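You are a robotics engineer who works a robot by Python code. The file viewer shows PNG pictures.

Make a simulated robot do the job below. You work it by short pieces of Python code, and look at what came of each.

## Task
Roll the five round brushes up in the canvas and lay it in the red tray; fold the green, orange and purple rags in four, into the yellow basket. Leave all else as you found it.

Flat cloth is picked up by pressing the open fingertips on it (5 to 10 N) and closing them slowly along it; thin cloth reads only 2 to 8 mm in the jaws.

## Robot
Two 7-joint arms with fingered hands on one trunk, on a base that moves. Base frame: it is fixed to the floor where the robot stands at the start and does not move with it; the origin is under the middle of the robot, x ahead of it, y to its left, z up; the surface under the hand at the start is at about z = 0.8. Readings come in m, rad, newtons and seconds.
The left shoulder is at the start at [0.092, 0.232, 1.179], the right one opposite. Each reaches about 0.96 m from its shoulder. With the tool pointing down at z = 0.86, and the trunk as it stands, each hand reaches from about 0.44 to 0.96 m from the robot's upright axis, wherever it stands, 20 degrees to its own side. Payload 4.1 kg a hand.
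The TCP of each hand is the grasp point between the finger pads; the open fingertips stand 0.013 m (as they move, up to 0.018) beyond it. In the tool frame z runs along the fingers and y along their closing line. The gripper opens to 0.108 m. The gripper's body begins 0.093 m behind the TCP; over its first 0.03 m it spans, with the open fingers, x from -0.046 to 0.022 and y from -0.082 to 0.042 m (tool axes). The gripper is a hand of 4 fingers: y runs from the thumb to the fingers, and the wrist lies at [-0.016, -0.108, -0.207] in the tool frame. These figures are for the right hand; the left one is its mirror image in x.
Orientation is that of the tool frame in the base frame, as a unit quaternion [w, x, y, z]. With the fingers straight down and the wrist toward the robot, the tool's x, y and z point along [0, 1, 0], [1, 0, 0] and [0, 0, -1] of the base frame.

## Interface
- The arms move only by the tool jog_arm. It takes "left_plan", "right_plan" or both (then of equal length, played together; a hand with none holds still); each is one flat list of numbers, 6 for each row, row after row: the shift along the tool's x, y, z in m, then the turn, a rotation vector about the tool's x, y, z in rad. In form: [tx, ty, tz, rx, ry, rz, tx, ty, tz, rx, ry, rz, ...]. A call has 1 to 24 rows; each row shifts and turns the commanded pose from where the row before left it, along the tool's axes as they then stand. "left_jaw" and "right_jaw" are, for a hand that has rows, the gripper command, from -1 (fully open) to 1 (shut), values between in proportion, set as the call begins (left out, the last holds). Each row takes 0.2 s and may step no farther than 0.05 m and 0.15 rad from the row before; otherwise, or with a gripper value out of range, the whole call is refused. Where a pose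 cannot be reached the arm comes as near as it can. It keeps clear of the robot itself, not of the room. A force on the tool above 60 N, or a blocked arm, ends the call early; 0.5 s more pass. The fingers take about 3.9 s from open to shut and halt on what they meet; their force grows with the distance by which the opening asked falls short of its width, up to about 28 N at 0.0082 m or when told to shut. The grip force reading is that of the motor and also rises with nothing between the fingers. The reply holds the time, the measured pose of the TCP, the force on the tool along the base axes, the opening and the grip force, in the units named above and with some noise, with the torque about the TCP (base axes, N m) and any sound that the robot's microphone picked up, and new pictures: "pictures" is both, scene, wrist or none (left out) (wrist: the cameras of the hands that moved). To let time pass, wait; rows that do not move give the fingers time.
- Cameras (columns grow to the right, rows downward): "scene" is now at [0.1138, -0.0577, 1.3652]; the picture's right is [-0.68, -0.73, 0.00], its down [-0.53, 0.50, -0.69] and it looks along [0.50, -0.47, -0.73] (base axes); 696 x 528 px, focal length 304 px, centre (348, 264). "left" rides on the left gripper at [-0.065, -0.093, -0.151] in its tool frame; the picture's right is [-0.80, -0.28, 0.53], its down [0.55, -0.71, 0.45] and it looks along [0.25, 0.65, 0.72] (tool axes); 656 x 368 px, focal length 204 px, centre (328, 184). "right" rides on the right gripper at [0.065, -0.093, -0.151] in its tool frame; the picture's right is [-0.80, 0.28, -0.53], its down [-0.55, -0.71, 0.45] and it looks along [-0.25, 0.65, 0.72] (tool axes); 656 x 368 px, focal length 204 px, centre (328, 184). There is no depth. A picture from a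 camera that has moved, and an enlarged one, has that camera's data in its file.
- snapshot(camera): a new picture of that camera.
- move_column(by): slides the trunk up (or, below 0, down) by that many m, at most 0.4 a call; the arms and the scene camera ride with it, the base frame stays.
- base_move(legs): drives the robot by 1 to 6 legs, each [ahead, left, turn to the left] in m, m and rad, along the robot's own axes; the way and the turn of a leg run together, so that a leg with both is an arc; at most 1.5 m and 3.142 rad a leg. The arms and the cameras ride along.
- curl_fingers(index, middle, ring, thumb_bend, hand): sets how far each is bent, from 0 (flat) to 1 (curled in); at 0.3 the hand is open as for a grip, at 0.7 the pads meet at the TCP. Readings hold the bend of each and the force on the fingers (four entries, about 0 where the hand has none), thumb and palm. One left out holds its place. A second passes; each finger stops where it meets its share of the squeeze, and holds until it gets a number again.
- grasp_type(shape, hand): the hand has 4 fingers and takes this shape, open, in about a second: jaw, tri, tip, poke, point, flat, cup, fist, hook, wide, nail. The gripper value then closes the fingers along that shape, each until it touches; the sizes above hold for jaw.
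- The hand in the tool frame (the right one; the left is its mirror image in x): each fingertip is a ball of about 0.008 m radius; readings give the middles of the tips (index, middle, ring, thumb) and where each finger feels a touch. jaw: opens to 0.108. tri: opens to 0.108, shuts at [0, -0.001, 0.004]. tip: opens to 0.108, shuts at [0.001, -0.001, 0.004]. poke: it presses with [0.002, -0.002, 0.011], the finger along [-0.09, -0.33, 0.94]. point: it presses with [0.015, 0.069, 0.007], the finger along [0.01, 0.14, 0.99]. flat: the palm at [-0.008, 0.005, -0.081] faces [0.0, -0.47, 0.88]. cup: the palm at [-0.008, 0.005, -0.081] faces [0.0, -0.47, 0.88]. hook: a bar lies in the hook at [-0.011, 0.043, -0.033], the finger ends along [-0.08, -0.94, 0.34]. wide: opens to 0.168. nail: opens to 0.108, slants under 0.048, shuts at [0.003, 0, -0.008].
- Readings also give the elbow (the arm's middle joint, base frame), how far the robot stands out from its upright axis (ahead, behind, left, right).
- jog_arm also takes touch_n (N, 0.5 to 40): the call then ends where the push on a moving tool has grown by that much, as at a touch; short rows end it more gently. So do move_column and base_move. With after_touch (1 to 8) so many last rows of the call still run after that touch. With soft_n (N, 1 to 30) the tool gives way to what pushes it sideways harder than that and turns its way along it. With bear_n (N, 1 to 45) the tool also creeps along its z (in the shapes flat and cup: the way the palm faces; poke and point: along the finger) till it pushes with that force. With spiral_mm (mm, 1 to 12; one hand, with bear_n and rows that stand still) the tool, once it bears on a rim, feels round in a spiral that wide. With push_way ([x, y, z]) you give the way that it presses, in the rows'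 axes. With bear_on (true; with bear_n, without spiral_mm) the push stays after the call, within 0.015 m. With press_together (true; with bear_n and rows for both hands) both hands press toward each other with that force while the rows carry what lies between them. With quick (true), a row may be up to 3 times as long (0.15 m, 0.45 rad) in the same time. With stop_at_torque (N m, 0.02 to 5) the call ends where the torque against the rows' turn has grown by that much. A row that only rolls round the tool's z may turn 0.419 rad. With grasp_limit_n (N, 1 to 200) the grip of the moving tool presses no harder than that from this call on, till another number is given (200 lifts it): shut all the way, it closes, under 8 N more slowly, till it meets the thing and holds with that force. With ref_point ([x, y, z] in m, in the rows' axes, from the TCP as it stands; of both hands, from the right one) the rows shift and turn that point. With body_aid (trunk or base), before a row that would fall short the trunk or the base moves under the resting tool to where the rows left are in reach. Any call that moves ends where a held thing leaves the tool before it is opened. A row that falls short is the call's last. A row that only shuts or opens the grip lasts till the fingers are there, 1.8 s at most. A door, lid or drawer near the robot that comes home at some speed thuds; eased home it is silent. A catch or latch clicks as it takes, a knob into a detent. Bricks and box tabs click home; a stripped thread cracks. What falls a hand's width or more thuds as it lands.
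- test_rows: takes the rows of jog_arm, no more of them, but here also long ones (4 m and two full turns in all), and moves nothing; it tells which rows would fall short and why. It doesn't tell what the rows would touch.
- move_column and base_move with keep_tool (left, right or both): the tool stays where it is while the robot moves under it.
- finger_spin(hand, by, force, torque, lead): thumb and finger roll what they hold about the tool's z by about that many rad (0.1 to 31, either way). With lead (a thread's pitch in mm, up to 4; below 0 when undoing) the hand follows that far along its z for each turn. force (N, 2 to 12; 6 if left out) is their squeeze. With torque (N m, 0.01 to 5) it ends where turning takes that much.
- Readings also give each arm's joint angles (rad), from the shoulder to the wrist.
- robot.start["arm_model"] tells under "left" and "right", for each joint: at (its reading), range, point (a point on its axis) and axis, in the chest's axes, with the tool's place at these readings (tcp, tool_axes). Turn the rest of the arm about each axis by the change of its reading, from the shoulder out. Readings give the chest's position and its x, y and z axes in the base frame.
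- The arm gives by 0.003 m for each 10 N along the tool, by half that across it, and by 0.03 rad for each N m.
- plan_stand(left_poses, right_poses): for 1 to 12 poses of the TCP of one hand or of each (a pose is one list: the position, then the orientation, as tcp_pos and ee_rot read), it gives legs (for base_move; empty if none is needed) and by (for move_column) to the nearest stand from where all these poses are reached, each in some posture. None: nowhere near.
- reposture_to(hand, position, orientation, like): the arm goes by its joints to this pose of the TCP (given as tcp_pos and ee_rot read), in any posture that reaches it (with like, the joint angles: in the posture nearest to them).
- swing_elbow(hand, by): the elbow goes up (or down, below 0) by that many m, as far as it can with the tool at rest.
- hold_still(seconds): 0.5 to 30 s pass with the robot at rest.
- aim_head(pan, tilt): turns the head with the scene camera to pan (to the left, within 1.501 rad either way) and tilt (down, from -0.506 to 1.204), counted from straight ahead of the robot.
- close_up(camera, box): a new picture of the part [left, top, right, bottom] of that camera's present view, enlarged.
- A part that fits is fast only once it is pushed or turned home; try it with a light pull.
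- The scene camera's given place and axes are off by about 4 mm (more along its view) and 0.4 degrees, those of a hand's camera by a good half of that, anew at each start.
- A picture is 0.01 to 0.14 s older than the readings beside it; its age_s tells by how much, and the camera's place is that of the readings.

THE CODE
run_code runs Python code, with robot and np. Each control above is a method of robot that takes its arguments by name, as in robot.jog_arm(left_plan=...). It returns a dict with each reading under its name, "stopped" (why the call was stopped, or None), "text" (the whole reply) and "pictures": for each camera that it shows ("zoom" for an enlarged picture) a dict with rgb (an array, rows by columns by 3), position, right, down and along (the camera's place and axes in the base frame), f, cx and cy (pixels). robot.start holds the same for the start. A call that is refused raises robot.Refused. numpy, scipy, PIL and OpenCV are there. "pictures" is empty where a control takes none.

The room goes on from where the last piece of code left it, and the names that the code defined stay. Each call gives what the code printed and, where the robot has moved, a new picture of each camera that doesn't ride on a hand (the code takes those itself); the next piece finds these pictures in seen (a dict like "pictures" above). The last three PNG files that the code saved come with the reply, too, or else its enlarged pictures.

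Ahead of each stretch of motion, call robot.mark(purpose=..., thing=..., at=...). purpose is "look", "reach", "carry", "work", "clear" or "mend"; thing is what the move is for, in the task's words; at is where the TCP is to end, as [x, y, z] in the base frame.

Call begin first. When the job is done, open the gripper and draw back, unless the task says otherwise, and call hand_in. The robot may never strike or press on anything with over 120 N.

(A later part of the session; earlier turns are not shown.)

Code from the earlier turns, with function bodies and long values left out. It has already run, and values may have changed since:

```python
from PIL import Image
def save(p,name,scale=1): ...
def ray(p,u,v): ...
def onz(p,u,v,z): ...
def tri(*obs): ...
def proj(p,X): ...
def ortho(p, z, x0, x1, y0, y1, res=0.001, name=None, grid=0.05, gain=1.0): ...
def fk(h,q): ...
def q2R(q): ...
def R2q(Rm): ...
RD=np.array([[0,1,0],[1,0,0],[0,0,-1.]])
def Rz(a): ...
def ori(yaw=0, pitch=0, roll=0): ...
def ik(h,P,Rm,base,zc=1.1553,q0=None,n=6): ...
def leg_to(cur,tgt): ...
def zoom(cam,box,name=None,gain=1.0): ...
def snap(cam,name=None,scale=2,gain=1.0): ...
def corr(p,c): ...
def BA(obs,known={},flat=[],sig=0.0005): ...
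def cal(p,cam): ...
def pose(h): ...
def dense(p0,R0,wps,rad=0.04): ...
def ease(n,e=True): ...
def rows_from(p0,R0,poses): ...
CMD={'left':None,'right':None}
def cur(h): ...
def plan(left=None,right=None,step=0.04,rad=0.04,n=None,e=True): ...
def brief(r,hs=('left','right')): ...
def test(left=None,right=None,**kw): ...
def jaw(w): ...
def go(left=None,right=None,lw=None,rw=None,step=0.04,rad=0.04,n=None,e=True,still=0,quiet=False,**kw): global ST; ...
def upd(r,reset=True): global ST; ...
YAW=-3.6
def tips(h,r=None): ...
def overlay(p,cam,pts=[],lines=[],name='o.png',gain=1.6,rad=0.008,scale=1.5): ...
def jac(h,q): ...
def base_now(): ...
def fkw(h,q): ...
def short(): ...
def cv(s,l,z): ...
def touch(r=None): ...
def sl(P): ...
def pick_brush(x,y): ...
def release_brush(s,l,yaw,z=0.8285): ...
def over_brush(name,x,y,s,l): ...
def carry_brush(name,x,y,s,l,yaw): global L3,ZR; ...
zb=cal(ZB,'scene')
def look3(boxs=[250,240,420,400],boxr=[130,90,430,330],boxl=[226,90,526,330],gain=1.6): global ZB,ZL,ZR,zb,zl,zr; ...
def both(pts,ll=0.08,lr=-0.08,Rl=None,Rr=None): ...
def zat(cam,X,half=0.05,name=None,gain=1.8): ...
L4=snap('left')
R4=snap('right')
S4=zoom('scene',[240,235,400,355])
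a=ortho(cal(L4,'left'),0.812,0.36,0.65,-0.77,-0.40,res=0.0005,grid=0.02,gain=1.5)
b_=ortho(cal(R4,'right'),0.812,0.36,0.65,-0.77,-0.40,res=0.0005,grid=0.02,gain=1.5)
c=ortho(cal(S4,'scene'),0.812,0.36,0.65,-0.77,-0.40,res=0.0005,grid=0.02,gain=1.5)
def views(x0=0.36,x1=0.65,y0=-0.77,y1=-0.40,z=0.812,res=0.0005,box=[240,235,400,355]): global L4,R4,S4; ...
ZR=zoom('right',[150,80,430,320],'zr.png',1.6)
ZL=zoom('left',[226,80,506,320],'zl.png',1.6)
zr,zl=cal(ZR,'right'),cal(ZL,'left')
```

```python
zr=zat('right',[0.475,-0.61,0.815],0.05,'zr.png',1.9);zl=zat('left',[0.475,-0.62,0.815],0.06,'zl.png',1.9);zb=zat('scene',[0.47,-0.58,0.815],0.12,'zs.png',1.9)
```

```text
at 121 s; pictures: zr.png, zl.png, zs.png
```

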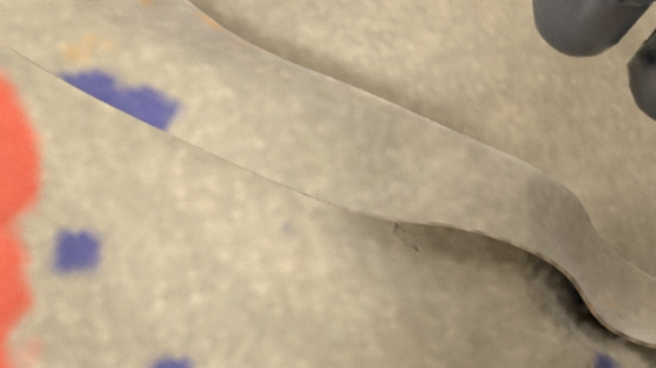

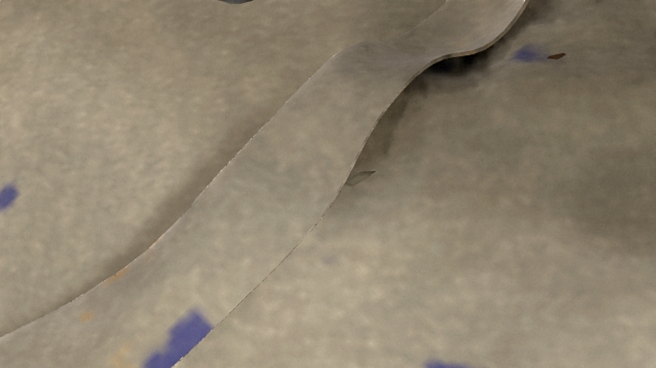

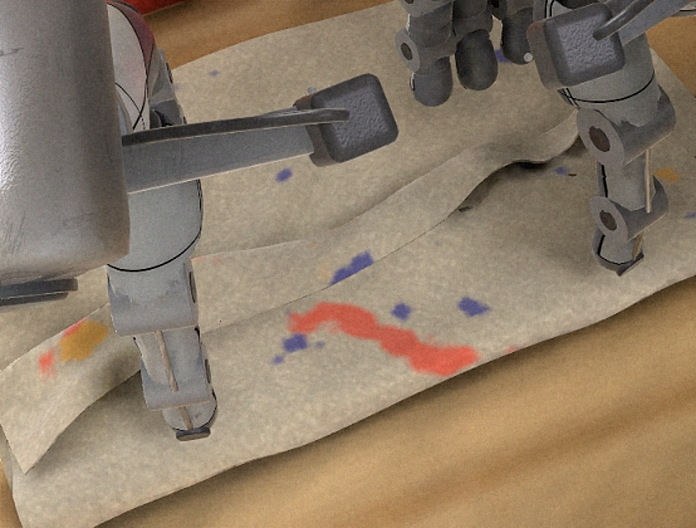

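```python
robot.mark(purpose='work',thing='gather the brushes in the canvas',at=list(cv(0.125,-0.062,0.817)))
def RL(p,r=6,t=7): return ori(YAW,p,0)@RD.T@ori(-t,0,-r)
def RR(p,r=6,t=7): return ori(YAW,p,0)@RD.T@ori(t,0,r)
def ptips():
    for h in ['left','right']: print(h,[sl(t)+(round(float(t[2]),4),) for t in tips(h)])
go(left=[(cv(0.1435,0.062,0.84),RL(2)),cv(0.1435,0.062,0.818)],right=[(cv(0.1435,-0.064,0.84),RR(2)),cv(0.1435,-0.064,0.818)],n=7,rad=0.008);touch();ptips()
ZR=zoom('right',[150,60,430,300],'zr.png',1.6);ZL=zoom('left',[226,60,506,300],'zl.png',1.6)
```

```text
left p [0.4557, -0.5137, 0.8155] F [-0.2, -0.8, 1.1] w 0.0757 g 0.1 ff [0.1, 0.1, 0.1, 0.0, 0.1, 0.1] q [ 1.34  0.54 -1.61  1.69 -2.52  1.2  -1.29] el [0.407, -0.172, 1.184]
right p [0.4472, -0.6414, 0.8145] F [0.0, 0.2, 0.6] w 0.0767 g 0.1 ff [0.0, 0.0, 0.0, 0.0, 0.0, 0.0] q [ 0.89  0.89 -1.42  1.91  0.38 -0.85  1.33] el [0.092, -0.91, 1.102]
  > left joints allow a turn about the tool's z of: [2.618, -5.585]
  > right joints allow a turn about the tool's z of: [0.698, -4.538]
left [(0.1895, 0.0481, 0.8139), (0.1905, 0.0671, 0.8106), (0.1936, 0.0857, 0.814), (0.098, 0.0738, 0.8116)]
right [(0.1891, -0.05, 0.8125), (0.1917, -0.0683, 0.8111), (0.1934, -0.0864, 0.8135), (0.098, -0.0746, 0.8096)]
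at 123 s; pictures: scene, zr.png, zl.png
```

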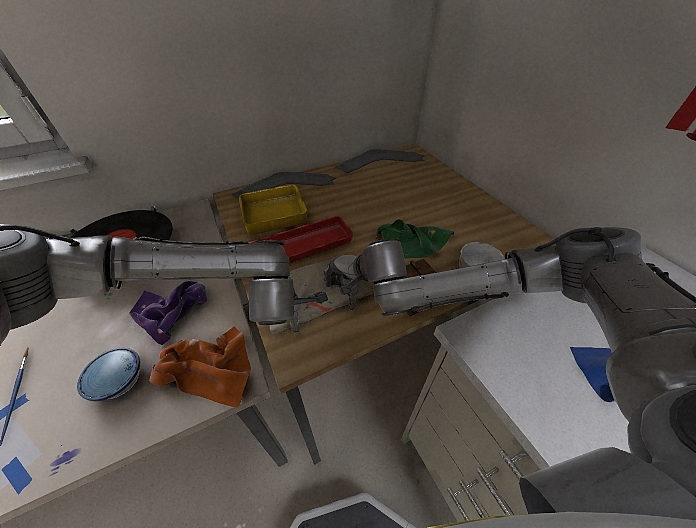

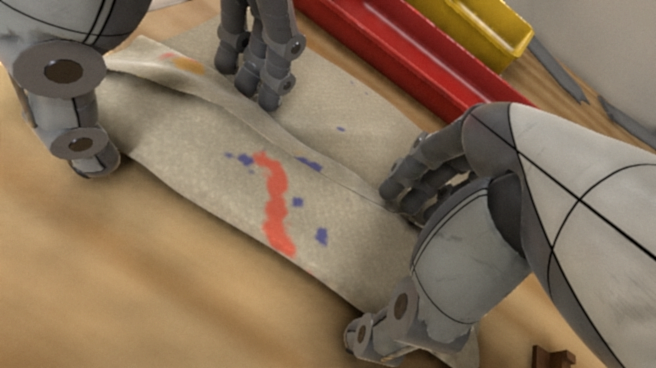

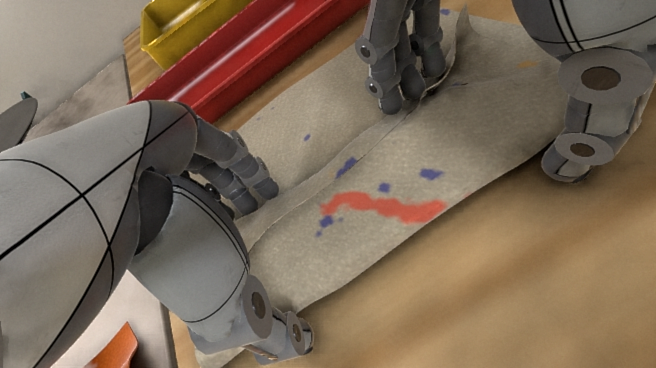

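```python
CMD['left']=CMD['right']=None
go(left=[cv(0.140,0.062,0.8172),cv(0.125,0.062,0.8172)],right=[cv(0.140,-0.064,0.817),cv(0.125,-0.064,0.817)],lw=0.034,rw=0.034,n=8,e=False,still=2,grasp_limit_n=12,rad=0.001);touch();ptips()
def look2(box=[150,60,430,300],gain=1.6):
    global ZR,ZL,zr,zl
    ZR=zoom('right',box,'zr.png',gain);ZL=zoom('left',[656-box[2],box[1],656-box[0],box[3]],'zl.png',gain);zr,zl=cal(ZR,'right'),cal(ZL,'left')
look2()
```

```text
left p [0.437, -0.5141, 0.8196] F [2.7, 0.0, 8.3] w 0.0366 g 4.9 ff [4.0, 4.2, 0.0, 0.0, 0.7, 0.0] q [ 1.34  0.53 -1.61  1.74 -2.53  1.25 -1.25] el [0.406, -0.175, 1.184]
right p [0.4288, -0.6397, 0.8197] F [1.8, -1.4, 4.5] w 0.0366 g 4.7 ff [0.5, 0.7, 0.0, 0.0, 1.6, 0.0] q [ 0.86  0.92 -1.41  1.97  0.35 -0.88  1.35] el [0.08, -0.917, 1.101]
  > left joints allow a turn about the tool's z of: [2.793, -5.585]
  > right joints allow a turn about the tool's z of: [0.698, -4.538]
  T left_touch: [[-0.0107, 0.0242, 0.0115], [0.0063, 0.0228, 0.0114], -, [0.0025, -0.0218, 0.0081]]
  T right_touch: [[0.0086, 0.0213, 0.0101], [-0.0101, 0.0209, 0.0098], -, [-0.003, -0.0209, 0.0082]]
left [(0.1494, 0.0496, 0.8173), (0.1536, 0.069, 0.815), (0.1506, 0.0869, 0.8178), (0.0993, 0.0671, 0.8163)]
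right [(0.149, -0.0508, 0.8176), (0.1523, -0.0704, 0.8166), (0.149, -0.0894, 0.8173), (0.1009, -0.069, 0.8162)]
at 125 s; pictures: scene, zr.png, zl.png
```

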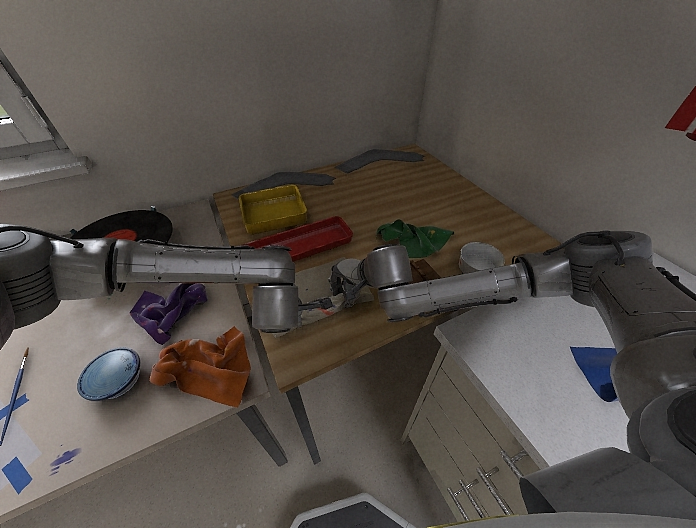

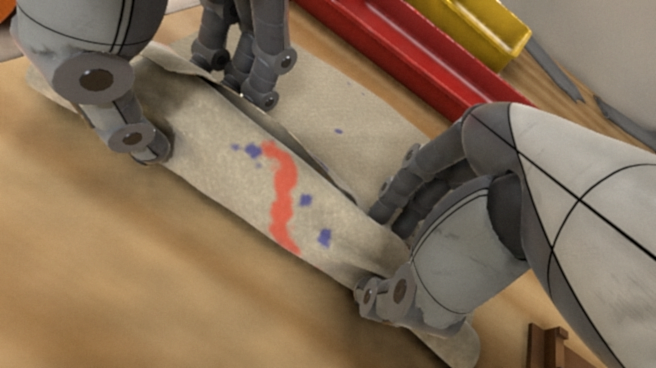

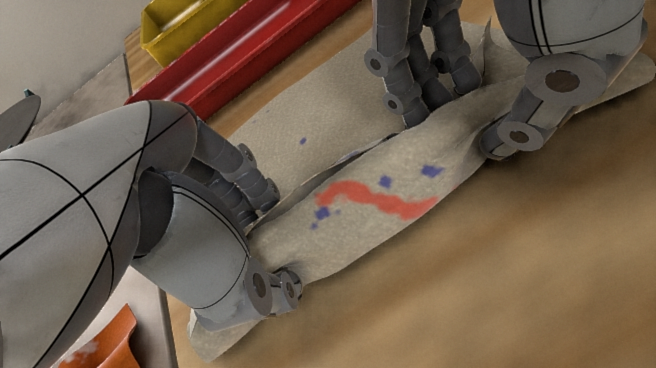

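```python
zr=zat('right',[0.435,-0.55,0.815],0.08,'zr.png',1.9);zl=zat('left',[0.435,-0.60,0.815],0.08,'zl.png',1.9);zb=zat('scene',[0.44,-0.58,0.815],0.15,'zs.png',1.9)
a,b_=cal(ZR,'right'),cal(ZL,'left')
for nm,A,B in [('blue1',(324,237),(430,171)),('blue2',(304,200),(385,182)),('blue3',(253,149),(322,213)),('far',(338,131),(303,141))]:
    X,e=tri((a,)+A,(b_,)+B);print(nm,X,sl(X),e)
```

```text
blue1 [ 0.4109 -0.6051  0.8282] (0.105, -0.0306) [0.0006, 0.0006]
blue2 [ 0.4218 -0.586   0.8297] (0.1147, -0.0108) [0.0013, 0.0013]
blue3 [ 0.4284 -0.5501  0.8341] (0.1191, 0.0254) [0.0019, 0.0019]
far [ 0.5075 -0.575   0.8079] (0.1995, 0.0056) [0.0001, 0.0001]
at 127 s; pictures: zr.png, zl.png, zs.png
```

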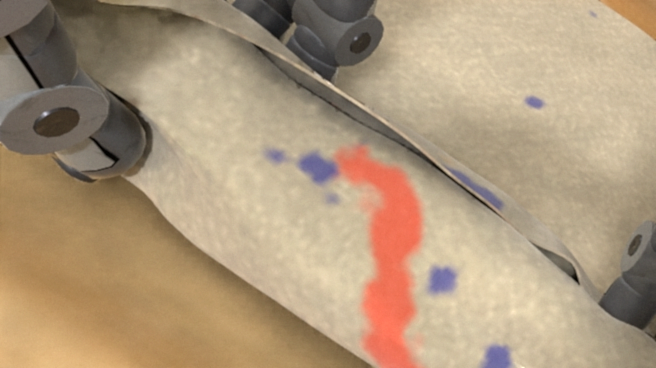

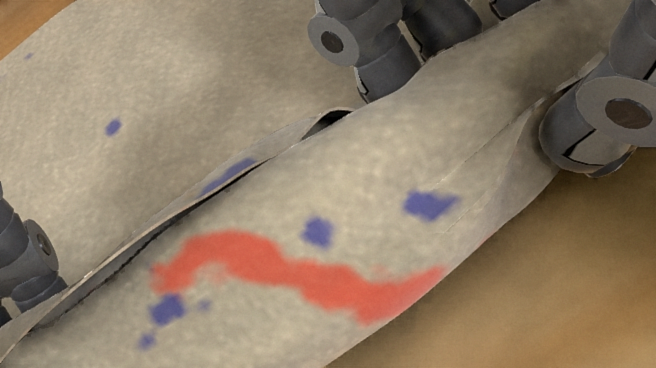

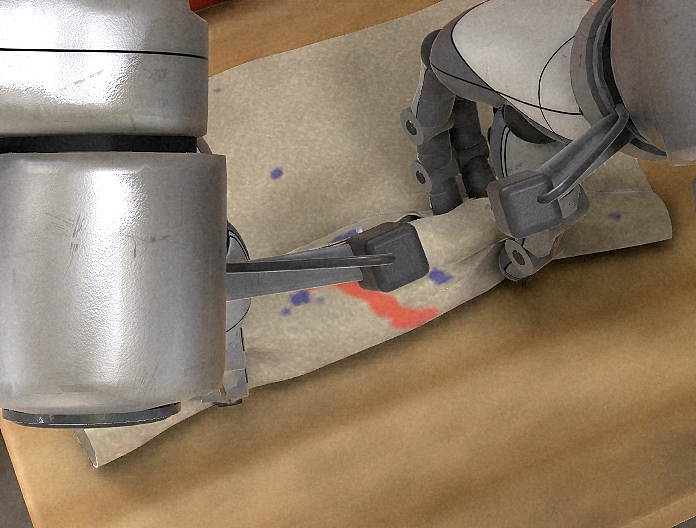

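```python
robot.mark(purpose='work',thing='gather the brushes in the canvas',at=list(cv(0.085,-0.064,0.818)))
# open: fingers ease 8 mm forward, thumbs go back
go(left=[cv(0.129,0.062,0.8185),cv(0.110,0.062,0.8185)],right=[cv(0.129,-0.064,0.8185),cv(0.110,-0.064,0.8185)],lw=0.082,rw=0.082,n=9,e=False,rad=0.001);touch();ptips()
look2()
a,b_=zr,zl
```

```text
left p [0.4209, -0.5132, 0.818] F [1.5, -0.4, 0.6] w 0.082 g 0.1 ff [0.0, 0.0, 0.1, 0.0, 0.1, 0.1] q [ 1.33  0.52 -1.62  1.78 -2.54  1.28 -1.22] el [0.406, -0.177, 1.181]
right p [0.4137, -0.6393, 0.819] F [0.5, 0.1, 0.7] w 0.0839 g 0.0 ff [0.1, 0.0, 0.1, 0.0, 0.0, 0.1] q [ 0.84  0.94 -1.4   2.01  0.33 -0.9   1.36] el [0.07, -0.922, 1.099]
  > left joints allow a turn about the tool's z of: [2.793, -5.585]
  > right joints allow a turn about the tool's z of: [0.698, -4.538]
left [(0.1574, 0.0463, 0.8168), (0.1593, 0.0656, 0.815), (0.1613, 0.084, 0.8171), (0.061, 0.0734, 0.813)]
right [(0.1572, -0.0493, 0.8165), (0.1599, -0.0684, 0.8154), (0.1622, -0.0861, 0.8182), (0.0619, -0.0761, 0.8138)]
at 129 s; pictures: scene, zr.png, zl.png
```

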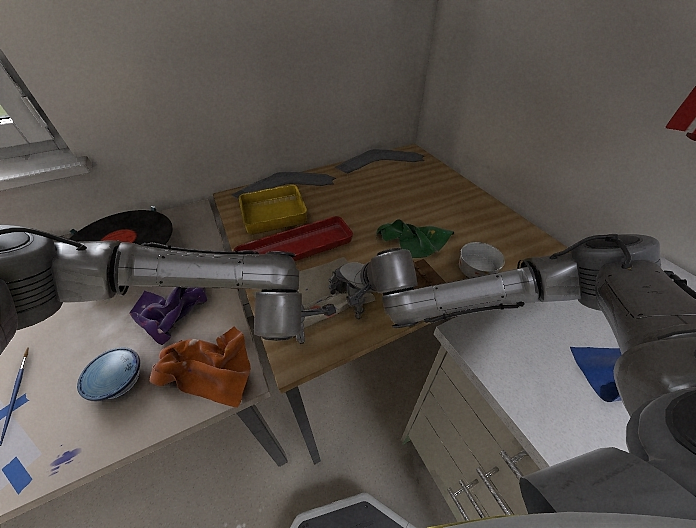

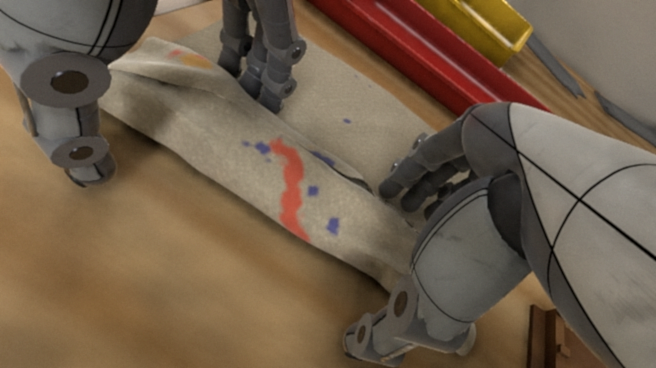

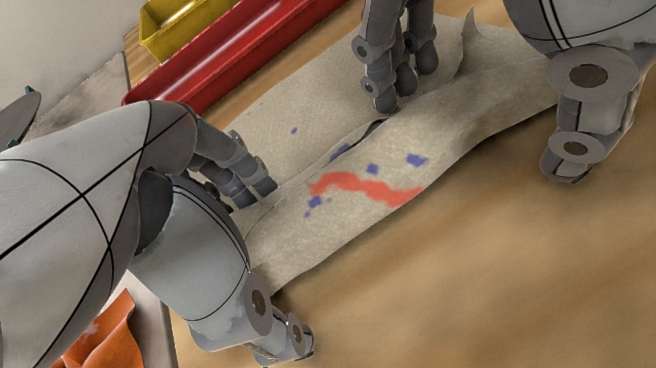

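```python
for nm,A,B in [('blue1',(333,226),(415,160)),('blue2',(313,191),(373,169)),('blue3',(262,148),(314,203)),('far',(347,121),(293,131))]:
    X,e=tri((zr,)+A,(zl,)+B);print(nm,X,sl(X),e)
zr=zat('right',[0.435,-0.55,0.815],0.08,'zr.png',1.9);zl=zat('left',[0.435,-0.62,0.815],0.09,'zl.png',1.9);zb=zat('scene',[0.44,-0.60,0.815],0.13,'zs.png',1.9)
```

```text
blue1 [ 0.4084 -0.606   0.8234] (0.1026, -0.0317) [0.0002, 0.0002]
blue2 [ 0.418  -0.5864  0.8277] (0.1109, -0.0114) [0.0005, 0.0005]
blue3 [ 0.4267 -0.5493  0.8249] (0.1172, 0.0261) [0.0004, 0.0004]
far [ 0.512  -0.5746  0.8049] (0.204, 0.0062) [0.0, 0.0]
at 129 s; pictures: zr.png, zl.png, zs.png
```

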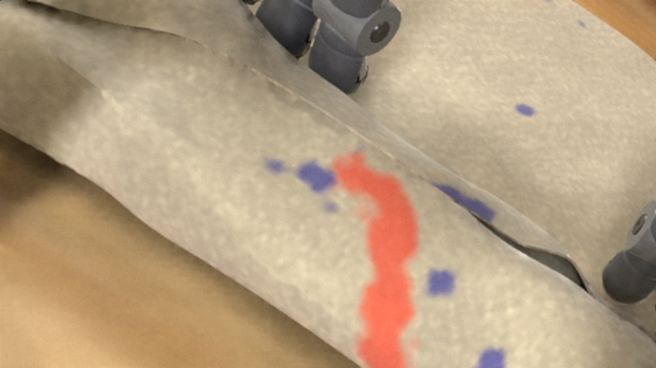

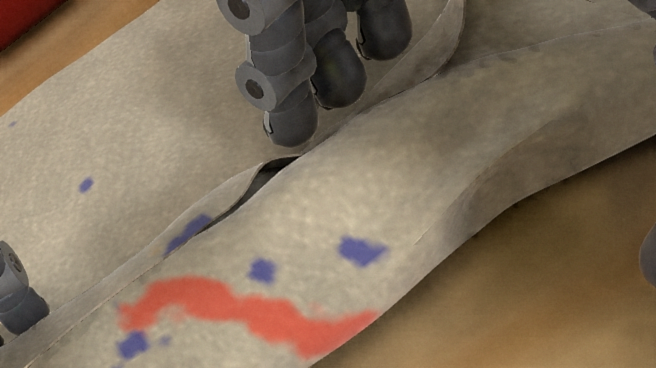

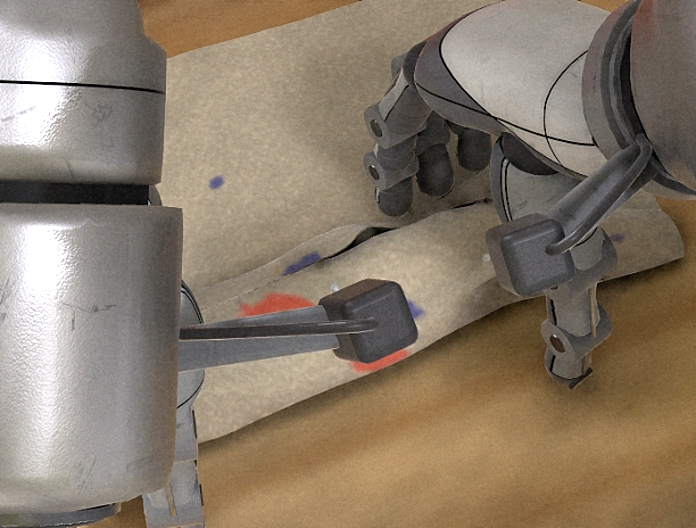

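```python
X,e=tri((zr,552,268),(zl,272,172));print(X,sl(X),e)
zr=zat('right',X,0.03,'zr.png',2.6);zl=zat('left',X,0.03,'zl.png',3.0);zb=zat('scene',X,0.05,'zs.png',3.0)
```

```text
[ 0.4365 -0.606   0.8325] (0.1307, -0.0299) [0.0003, 0.0003]
at 129 s; pictures: zr.png, zl.png, zs.png
```

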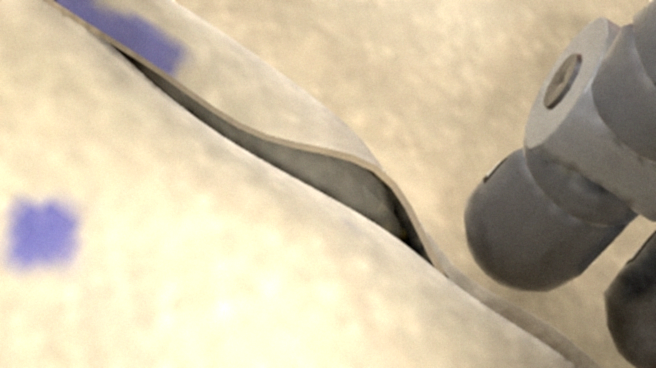

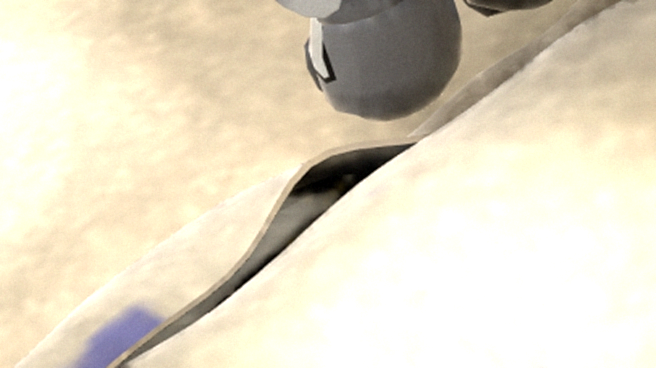

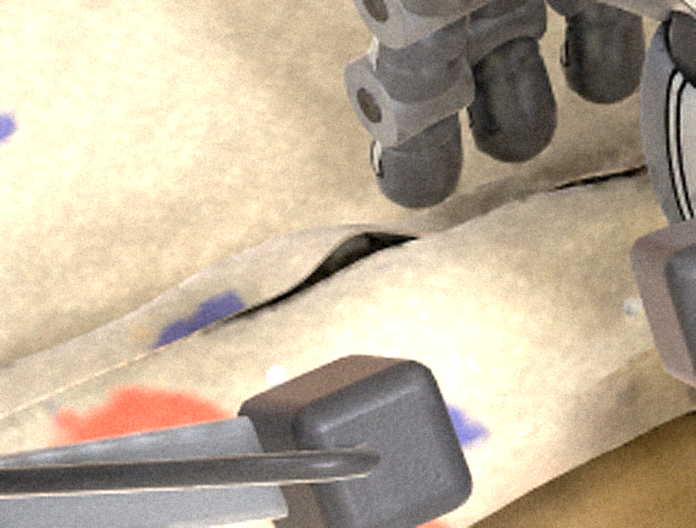

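```python
go(left=[cv(0.080,0.062,0.8175)],right=[cv(0.080,-0.064,0.8175)],n=8);touch();ptips()
look2()
```

```text
left p [0.3915, -0.5119, 0.8165] F [1.3, 0.1, 1.1] w 0.082 g 0.0 ff [0.4, 0.0, 0.0, 0.0, 0.0, 0.0] q [ 1.32  0.5  -1.62  1.85 -2.57  1.35 -1.17] el [0.404, -0.184, 1.175]
right p [0.3839, -0.6372, 0.8178] F [0.2, 1.1, -0.4] w 0.0821 g 0.0 ff [0.0, 0.0, 0.0, 0.0, 0.0, 0.0] q [ 0.78  0.97 -1.4   2.09  0.27 -0.94  1.38] el [0.05, -0.929, 1.094]
  > left joints allow a turn about the tool's z of: [2.967, -5.585]
  > right joints allow a turn about the tool's z of: [0.698, -4.363]
  T left_touch: [[-0.009, 0.0441, 0.0087], -, -, -]
left [(0.128, 0.0458, 0.8152), (0.1298, 0.0652, 0.8135), (0.1319, 0.0835, 0.8157), (0.0316, 0.0728, 0.8115)]
right [(0.1271, -0.0502, 0.8167), (0.1301, -0.0681, 0.8142), (0.1323, -0.0859, 0.817), (0.032, -0.0758, 0.8126)]
at 131 s; pictures: scene, zr.png, zl.png
```

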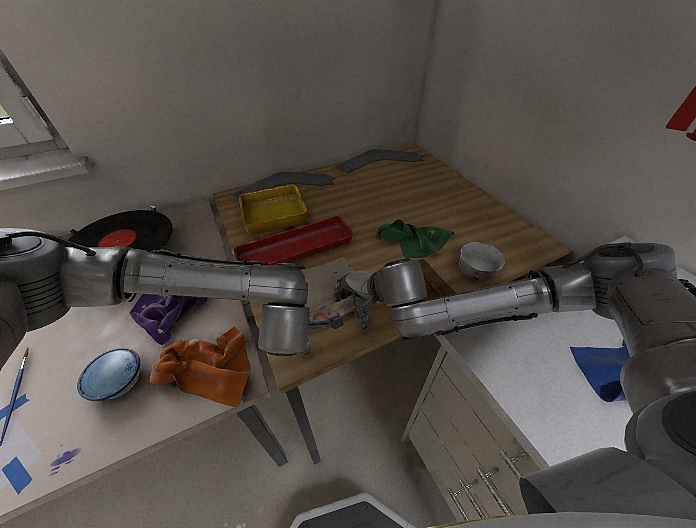

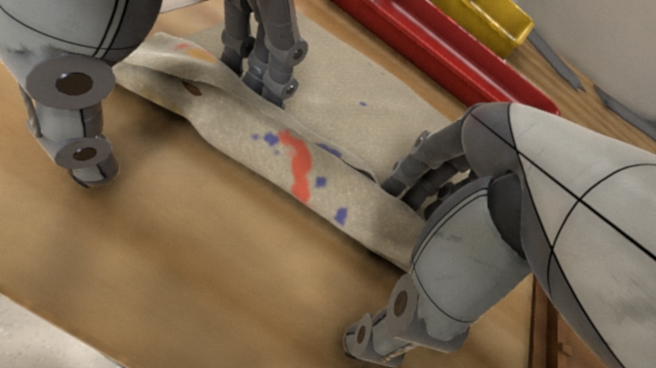

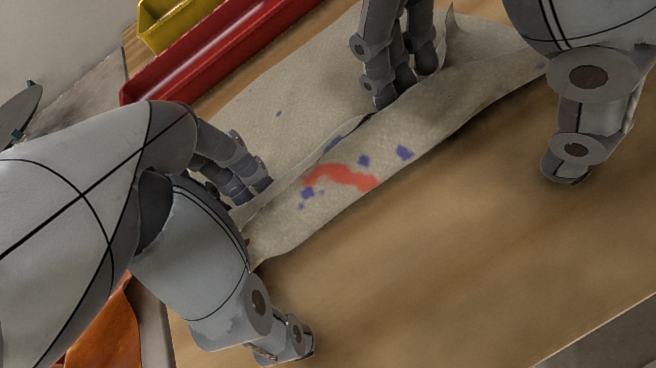

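```python
for nm,A,B in [('blue1',(341,215),(404,153)),('blue2',(321,181),(364,161)),('blue3',(270,139),(307,193)),('far',(363,104),(278,114)),('edge blue',(330,150),(332,143))]:
    X,e=tri((zr,)+A,(zl,)+B);print(nm,X,sl(X),e)
X=onz(zr,192,88,0.823);print(X,sl(X))
zr=zat('right',X,0.07,'zr.png',2.0);zl=zat('left',[0.41,-0.64,0.815],0.08,'zl.png',1.9)
```

```text
blue1 [ 0.3885 -0.605   0.8202] (0.0827, -0.0319) [0.0007, 0.0007]
blue2 [ 0.3963 -0.5849  0.8271] (0.0892, -0.0113) [0.0008, 0.0008]
blue3 [ 0.4022 -0.5483  0.8282] (0.0927, 0.0256) [0.0002, 0.0002]
far [ 0.5129 -0.5745  0.8038] (0.2049, 0.0064) [0.0001, 0.0001]
edge blue [ 0.4166 -0.579   0.8327] (0.109, -0.0041) [0.0001, 0.0001]
[ 0.4075 -0.4961  0.823 ] (0.0948, 0.078)
at 131 s; pictures: zr.png, zl.png
```

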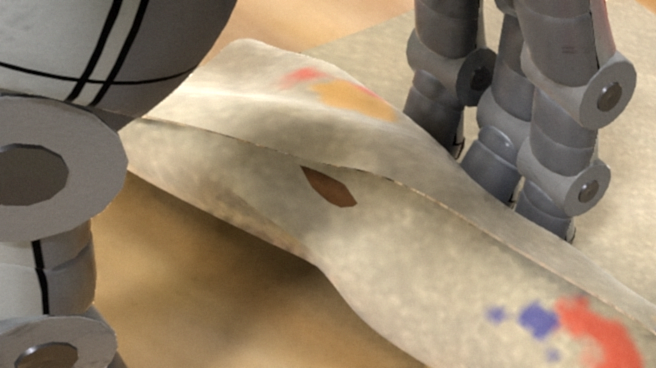

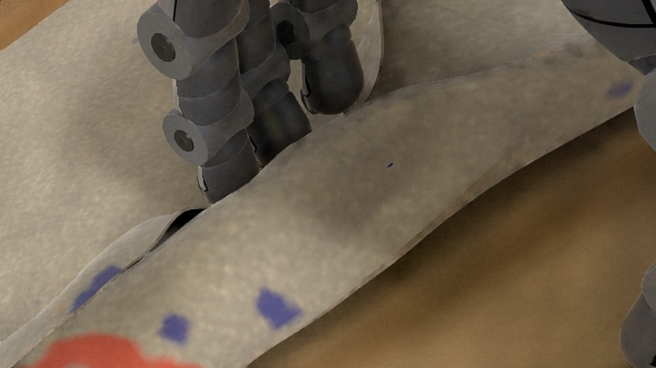

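```python
def key(T,F,ll=0.062,lr=-0.064):
    T=np.array(T);F=np.array(F);d=F-T;p=np.degrees(np.arctan2(d[1],d[0]))+1.0
    m=(T+F)/2;a=np.radians(p);m=m+0.004*np.array([-np.sin(a),np.cos(a)])
    return (cv(m[0],ll,m[1]),RL(p)),(cv(m[0],lr,m[1]),RR(p)),float(np.linalg.norm(d)-0.016)
def keys(KS,n,**kw):
    K=[key(*k) for k in KS]
    return go(left=[k[0] for k in K],right=[k[1] for k in K],lw=K[-1][2],rw=K[-1][2],n=n,rad=0.006,**kw)
robot.mark(purpose='work',thing='roll up the canvas',at=list(cv(0.125,-0.064,0.828)))
keys([((0.071,0.814),(0.130,0.814))],7,e=False,quiet=True);touch();ptips()
keys([((0.076,0.824),(0.130,0.814)),((0.086,0.831),(0.134,0.814)),((0.105,0.833),(0.148,0.814))],9);touch();ptips()
look2()
```

```text
left [(0.129, 0.0484, 0.8148), (0.1312, 0.0681, 0.8124), (0.1345, 0.0857, 0.8153), (0.0712, 0.0672, 0.8128)]
right [(0.1277, -0.053, 0.8148), (0.1304, -0.0714, 0.8136), (0.1331, -0.0881, 0.8154), (0.0699, -0.0701, 0.8138)]
left p [0.4393, -0.5139, 0.8263] F [0.8, -0.5, 0.5] w 0.0242 g 0.2 ff [0.0, 0.1, 0.1, 0.0, 0.0, 0.0] q [ 1.31  0.58 -1.53  1.45 -1.93  1.03 -1.74] el [0.407, -0.153, 1.183]
right p [0.4313, -0.6403, 0.8269] F [-1.4, -0.9, 0.1] w 0.0302 g 0.0 ff [0.0, 0.0, 0.0, 0.0, 0.1, 0.0] q [ 1.15  0.85 -1.49  1.8   1.14 -0.97  1.04] el [0.153, -0.89, 1.168]
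  > left joints allow a turn about the tool's z of: [0.698, -1.92]
  > right joints allow a turn about the tool's z of: [0.698, -1.92]
left [(0.1441, 0.0508, 0.8166), (0.1446, 0.0692, 0.8131), (0.1436, 0.0867, 0.8168), (0.1077, 0.0645, 0.8303)]
right [(0.1465, -0.0531, 0.816), (0.1478, -0.071, 0.8128), (0.1507, -0.0887, 0.8142), (0.105, -0.0677, 0.8335)]
at 136 s; pictures: scene, zr.png, zl.png
```

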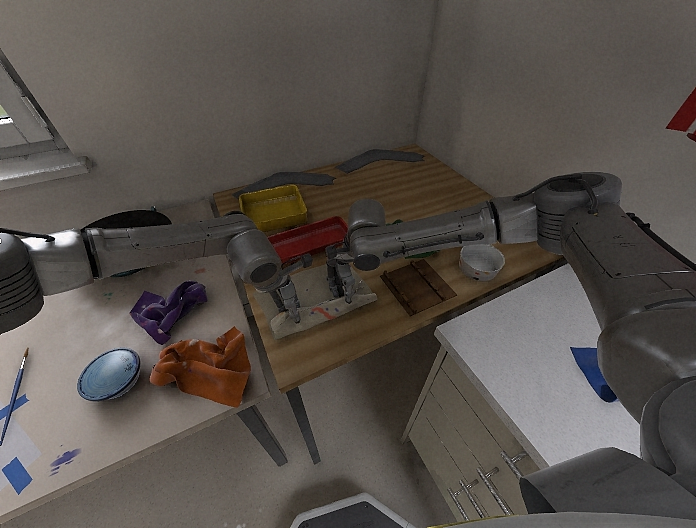

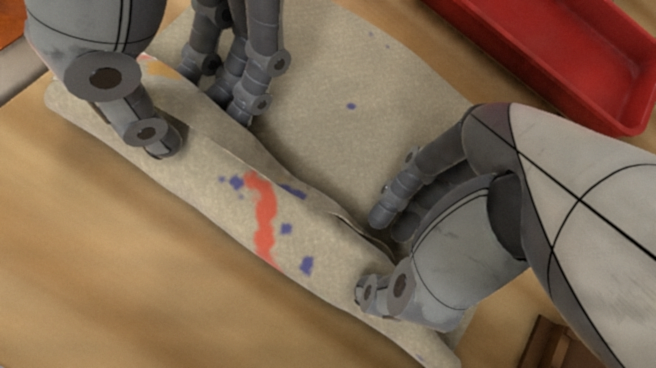

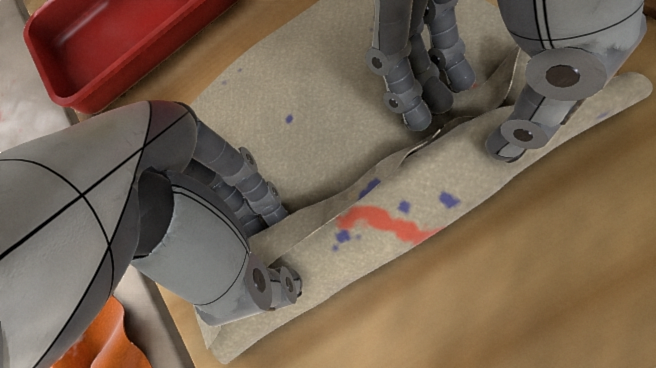

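```python
def spots(L):
    for nm,A,B in L:
        X,e=tri((zr,)+A,(zl,)+B);print(nm,sl(X),round(X[2],4),e)
spots([('blue1',(307,265),(449,200)),('blue2',(286,229),(404,207)),('blue3',(237,183),(343,236)),('far',(351,106),(289,119)),('edge blue',(293,191),(369,189))])
zr=zat('right',[0.435,-0.54,0.815],0.08,'zr.png',1.9);zl=zat('left',[0.435,-0.63,0.815],0.07,'zl.png',2.2);zb=zat('scene',[0.43,-0.58,0.815],0.17,'zs.png',1.9)
```

```text
blue1 (0.0977, -0.0325) 0.8278 [0.0008, 0.0008]
blue2 (0.1074, -0.0118) 0.829 [0.0005, 0.0005]
blue3 (0.1131, 0.0242) 0.8279 [0.0004, 0.0004]
far (0.2027, 0.0061) 0.8076 [0.0, 0.0]
edge blue (0.1258, -0.0026) 0.8328 [0.0006, 0.0006]
at 136 s; pictures: zr.png, zl.png, zs.png
```

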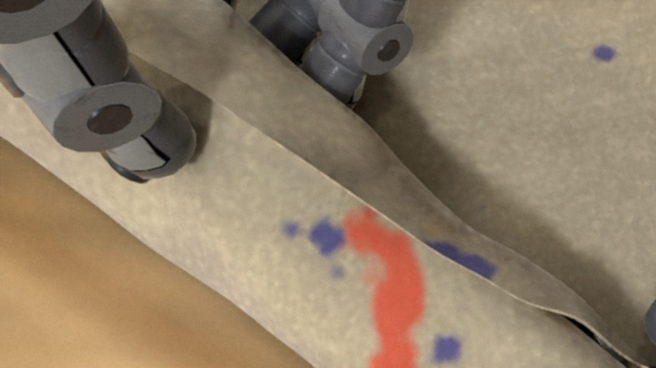

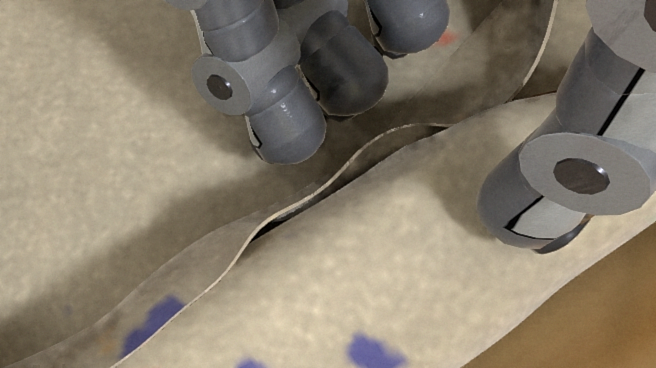

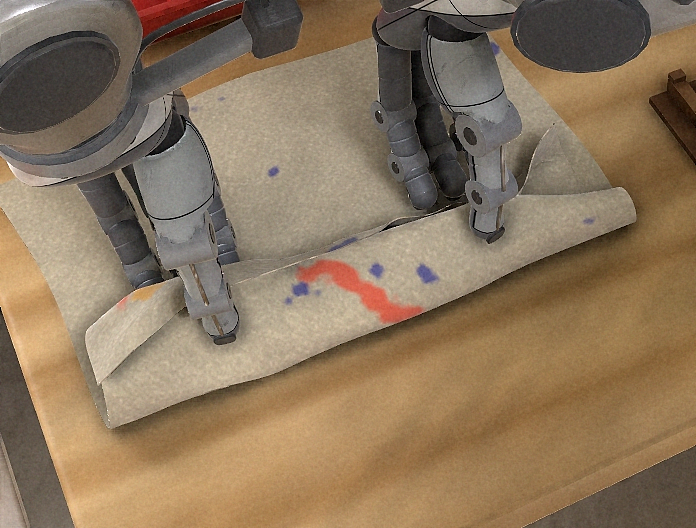

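```python
keys([((0.109,0.827),(0.152,0.815)),((0.150,0.826),(0.194,0.818)),((0.166,0.822),(0.212,0.820))],11);touch();ptips()
look2()
```

```text
left p [0.5002, -0.5174, 0.8245] F [-0.5, 0.6, 1.5] w 0.0274 g 0.0 ff [0.0, 0.0, 0.0, 0.0, 0.0, 0.0] q [ 1.35  0.56 -1.59  1.54 -2.38  1.06 -1.46] el [0.408, -0.166, 1.194]
right p [0.4926, -0.6445, 0.8256] F [-2.4, -0.2, 1.5] w 0.0324 g 0.2 ff [0.0, 0.1, 0.1, 0.0, 0.0, 0.0] q [ 1.01  0.84 -1.44  1.77  0.62 -0.81  1.21] el [0.131, -0.893, 1.125]
  > left joints allow a turn about the tool's z of: [0.698, -2.269]
  > right joints allow a turn about the tool's z of: [0.698, -0.524]
left [(0.2096, 0.0508, 0.8202), (0.2123, 0.0693, 0.8194), (0.2147, 0.0864, 0.8208), (0.1662, 0.0663, 0.8214)]
right [(0.2105, -0.0533, 0.8222), (0.213, -0.0711, 0.8197), (0.2153, -0.0888, 0.8221), (0.1664, -0.0688, 0.8234)]
at 139 s; pictures: scene, zr.png, zl.png
```

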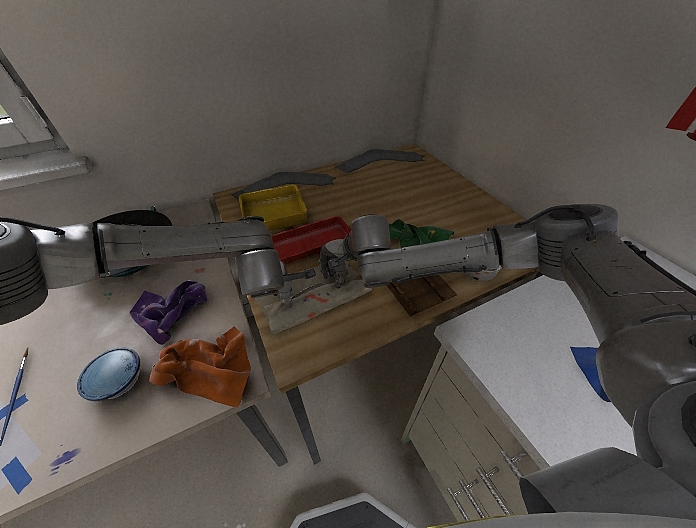

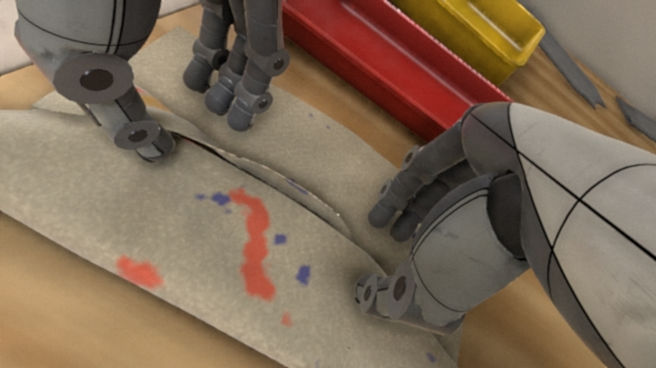

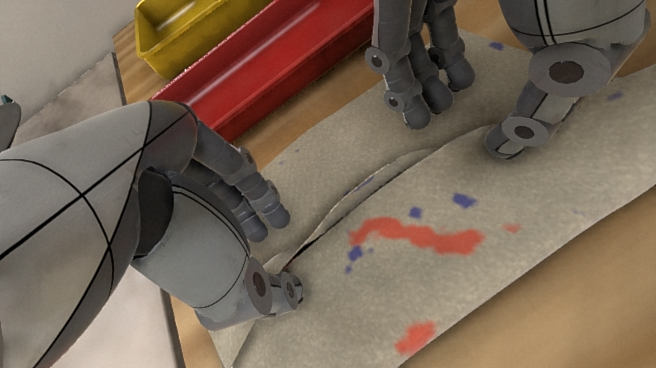

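```python
spots([('blue1',(304,274),(464,201)),('blue2',(280,239),(416,213)),('blue3',(220,199),(355,253)),('red blob',(140,271),(417,337)),('small red',(286,319),(511,229)),('edge blue',(296,186),(362,186))])
zr=zat('right',[0.48,-0.54,0.815],0.08,'zr.png',1.9);zb=zat('scene',[0.47,-0.58,0.815],0.17,'zs.png',1.9)
views()
```

```text
blue1 (0.1527, -0.034) 0.8229 [0.0013, 0.0013]
blue2 (0.1615, -0.0132) 0.8223 [0.001, 0.001]
blue3 (0.1631, 0.0248) 0.8186 [0.0006, 0.0006]
red blob (0.1156, 0.0247) 0.8197 [0.0015, 0.0015]
small red (0.1313, -0.0392) 0.8196 [0.0013, 0.0013]
edge blue (0.1915, -0.0014) 0.8256 [0.0009, 0.0009]
at 139 s; pictures: zr.png, zs.png, o.png
```

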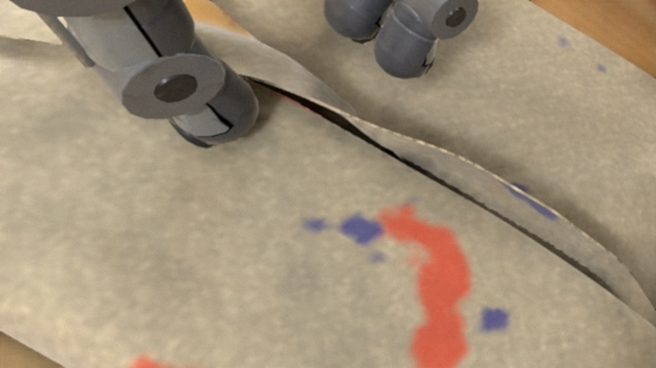

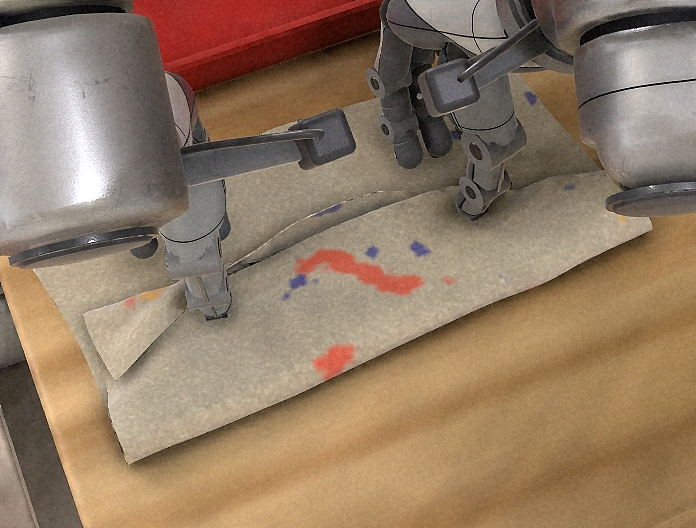

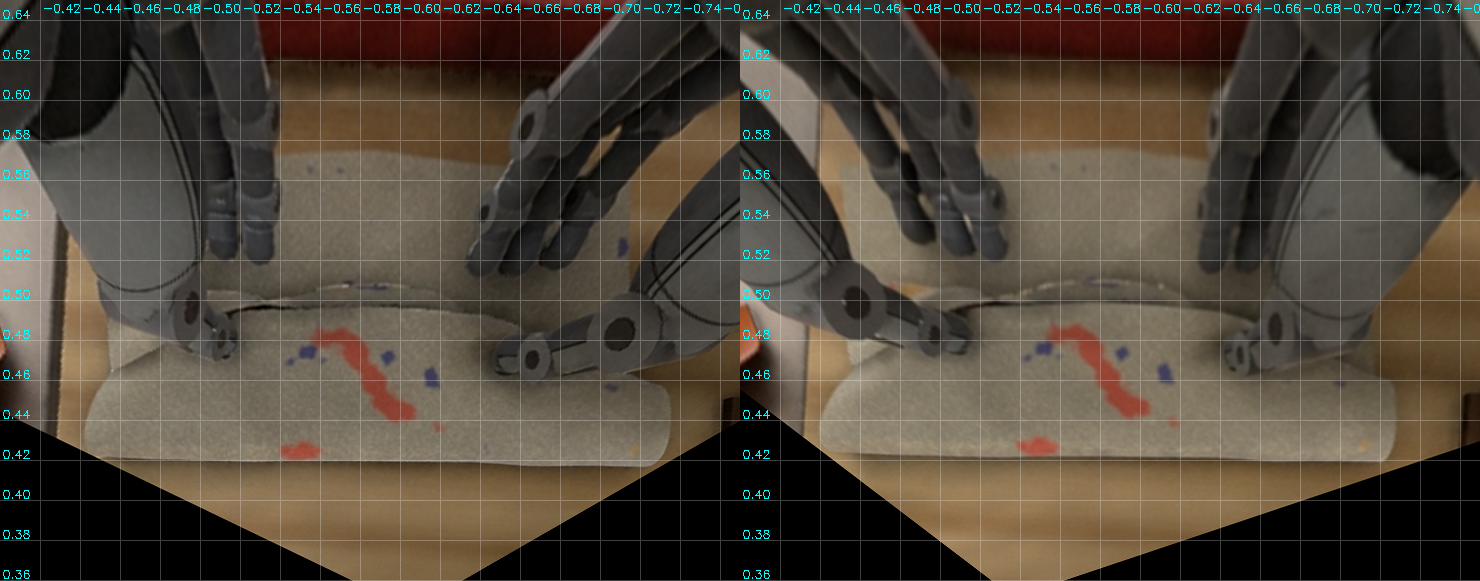

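```python
robot.mark(purpose='mend',thing='canvas edge',at=list(cv(0.23,-0.02,0.82)))
K1=key((0.180,0.8235),(0.226,0.826));K2=key((0.205,0.8165),(0.251,0.821),0.066,-0.058);K3=key((0.212,0.816),(0.258,0.821),0.122,-0.012)
go(left=[K1[0],K2[0],K3[0]],right=[K1[1],K2[1],K3[1]],n=12,rad=0.008);ptips()
look2();zb=zat('scene',[0.49,-0.58,0.815],0.18,'zs.png',1.8)
```

```text
left p [0.549, -0.4612, 0.8219] F [0.0, -0.5, -0.2] w 0.0284 g 0.1 ff [0.0, 0.0, 0.0, 0.1, 0.0, 0.0] q [ 1.33  0.67 -1.63  1.6  -2.58  1.02 -1.39] el [0.408, -0.122, 1.199]
right p [0.5409, -0.5954, 0.8241] F [-0.3, -1.6, 4.0] w 0.0301 g 0.0 ff [0.1, 0.0, 0.0, 0.0, 0.5, 0.1] q [ 0.97  0.68 -1.39  1.65  0.38 -0.8   1.29] el [0.152, -0.853, 1.086]
  > left joints allow a turn about the tool's z of: [2.443, -5.76]
  > right joints allow a turn about the tool's z of: [0.698, -1.92]
left [(0.2551, 0.11, 0.8206), (0.258, 0.1284, 0.8204), (0.2601, 0.1455, 0.8221), (0.212, 0.1255, 0.8155)]
right [(0.2559, -0.0012, 0.824), (0.2587, -0.0191, 0.8219), (0.2607, -0.0368, 0.8245), (0.2112, -0.0166, 0.8187)]
at 142 s; pictures: scene, zr.png, zl.png, zs.png
```

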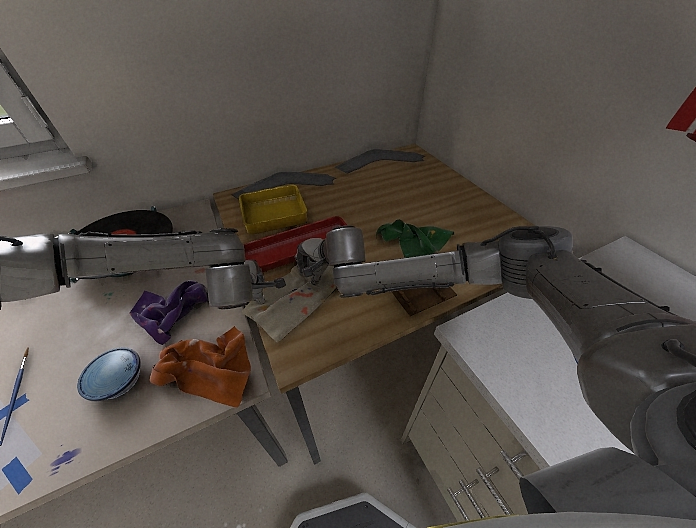

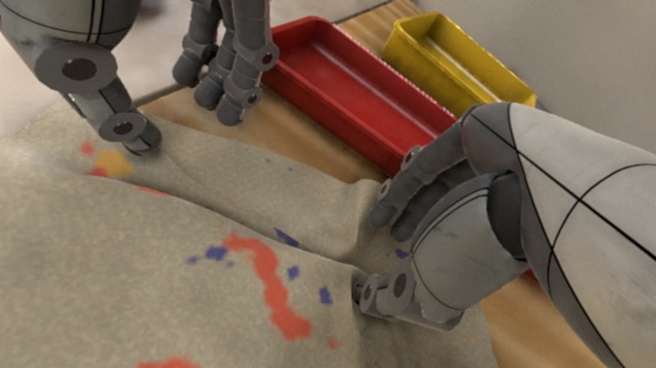

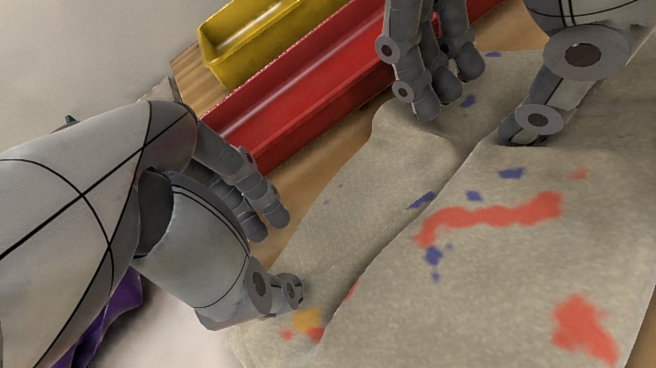

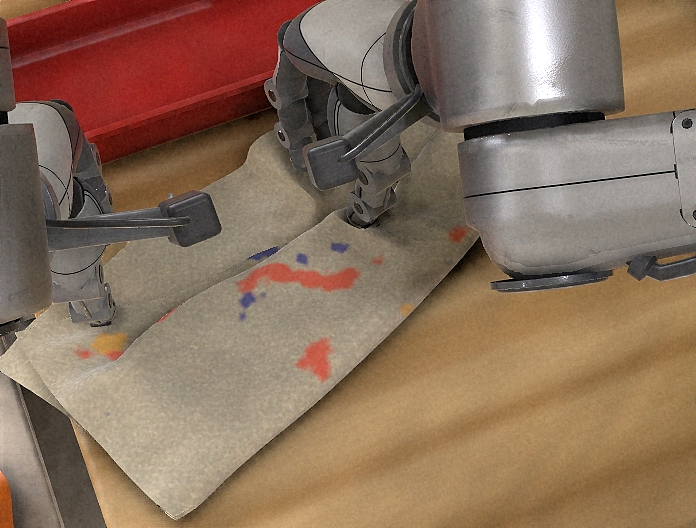

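```python
spots([('blue1',(325,296),(511,174)),('blue2',(293,273),(474,196)),('blue3',(216,253),(433,257)),('small red',(333,343),(578,174)),('edge blue',(288,238),(421,201)),('orange',(113,162),(307,320))])
L4=cal(snap('left'),'left');R4=cal(snap('right'),'right');S4=cal(zoom('scene',[225,235,400,365]),'scene')
ims=[ortho(p,0.812,0.36,0.66,-0.74,-0.37,res=0.0005,grid=0.02,gain=1.5) for p in (L4,R4,S4)]
Image.fromarray(np.vstack([np.hstack(ims[:2]),np.hstack([ims[2],ims[2]*0])])).save('o.png')
```

```text
blue1 (0.1936, 0.0032) 0.8191 [0.001, 0.001]
blue2 (0.1939, 0.0228) 0.8204 [0.0007, 0.0007]
blue3 (0.1816, 0.0565) 0.819 [0.0011, 0.0011]
small red (0.176, -0.0106) 0.8211 [0.0009, 0.0009]
edge blue (0.2169, 0.0367) 0.8062 [0.0009, 0.0009]
orange (0.1946, 0.125) 0.8103 [0.0013, 0.0013]
at 142 s; pictures: o.png
```

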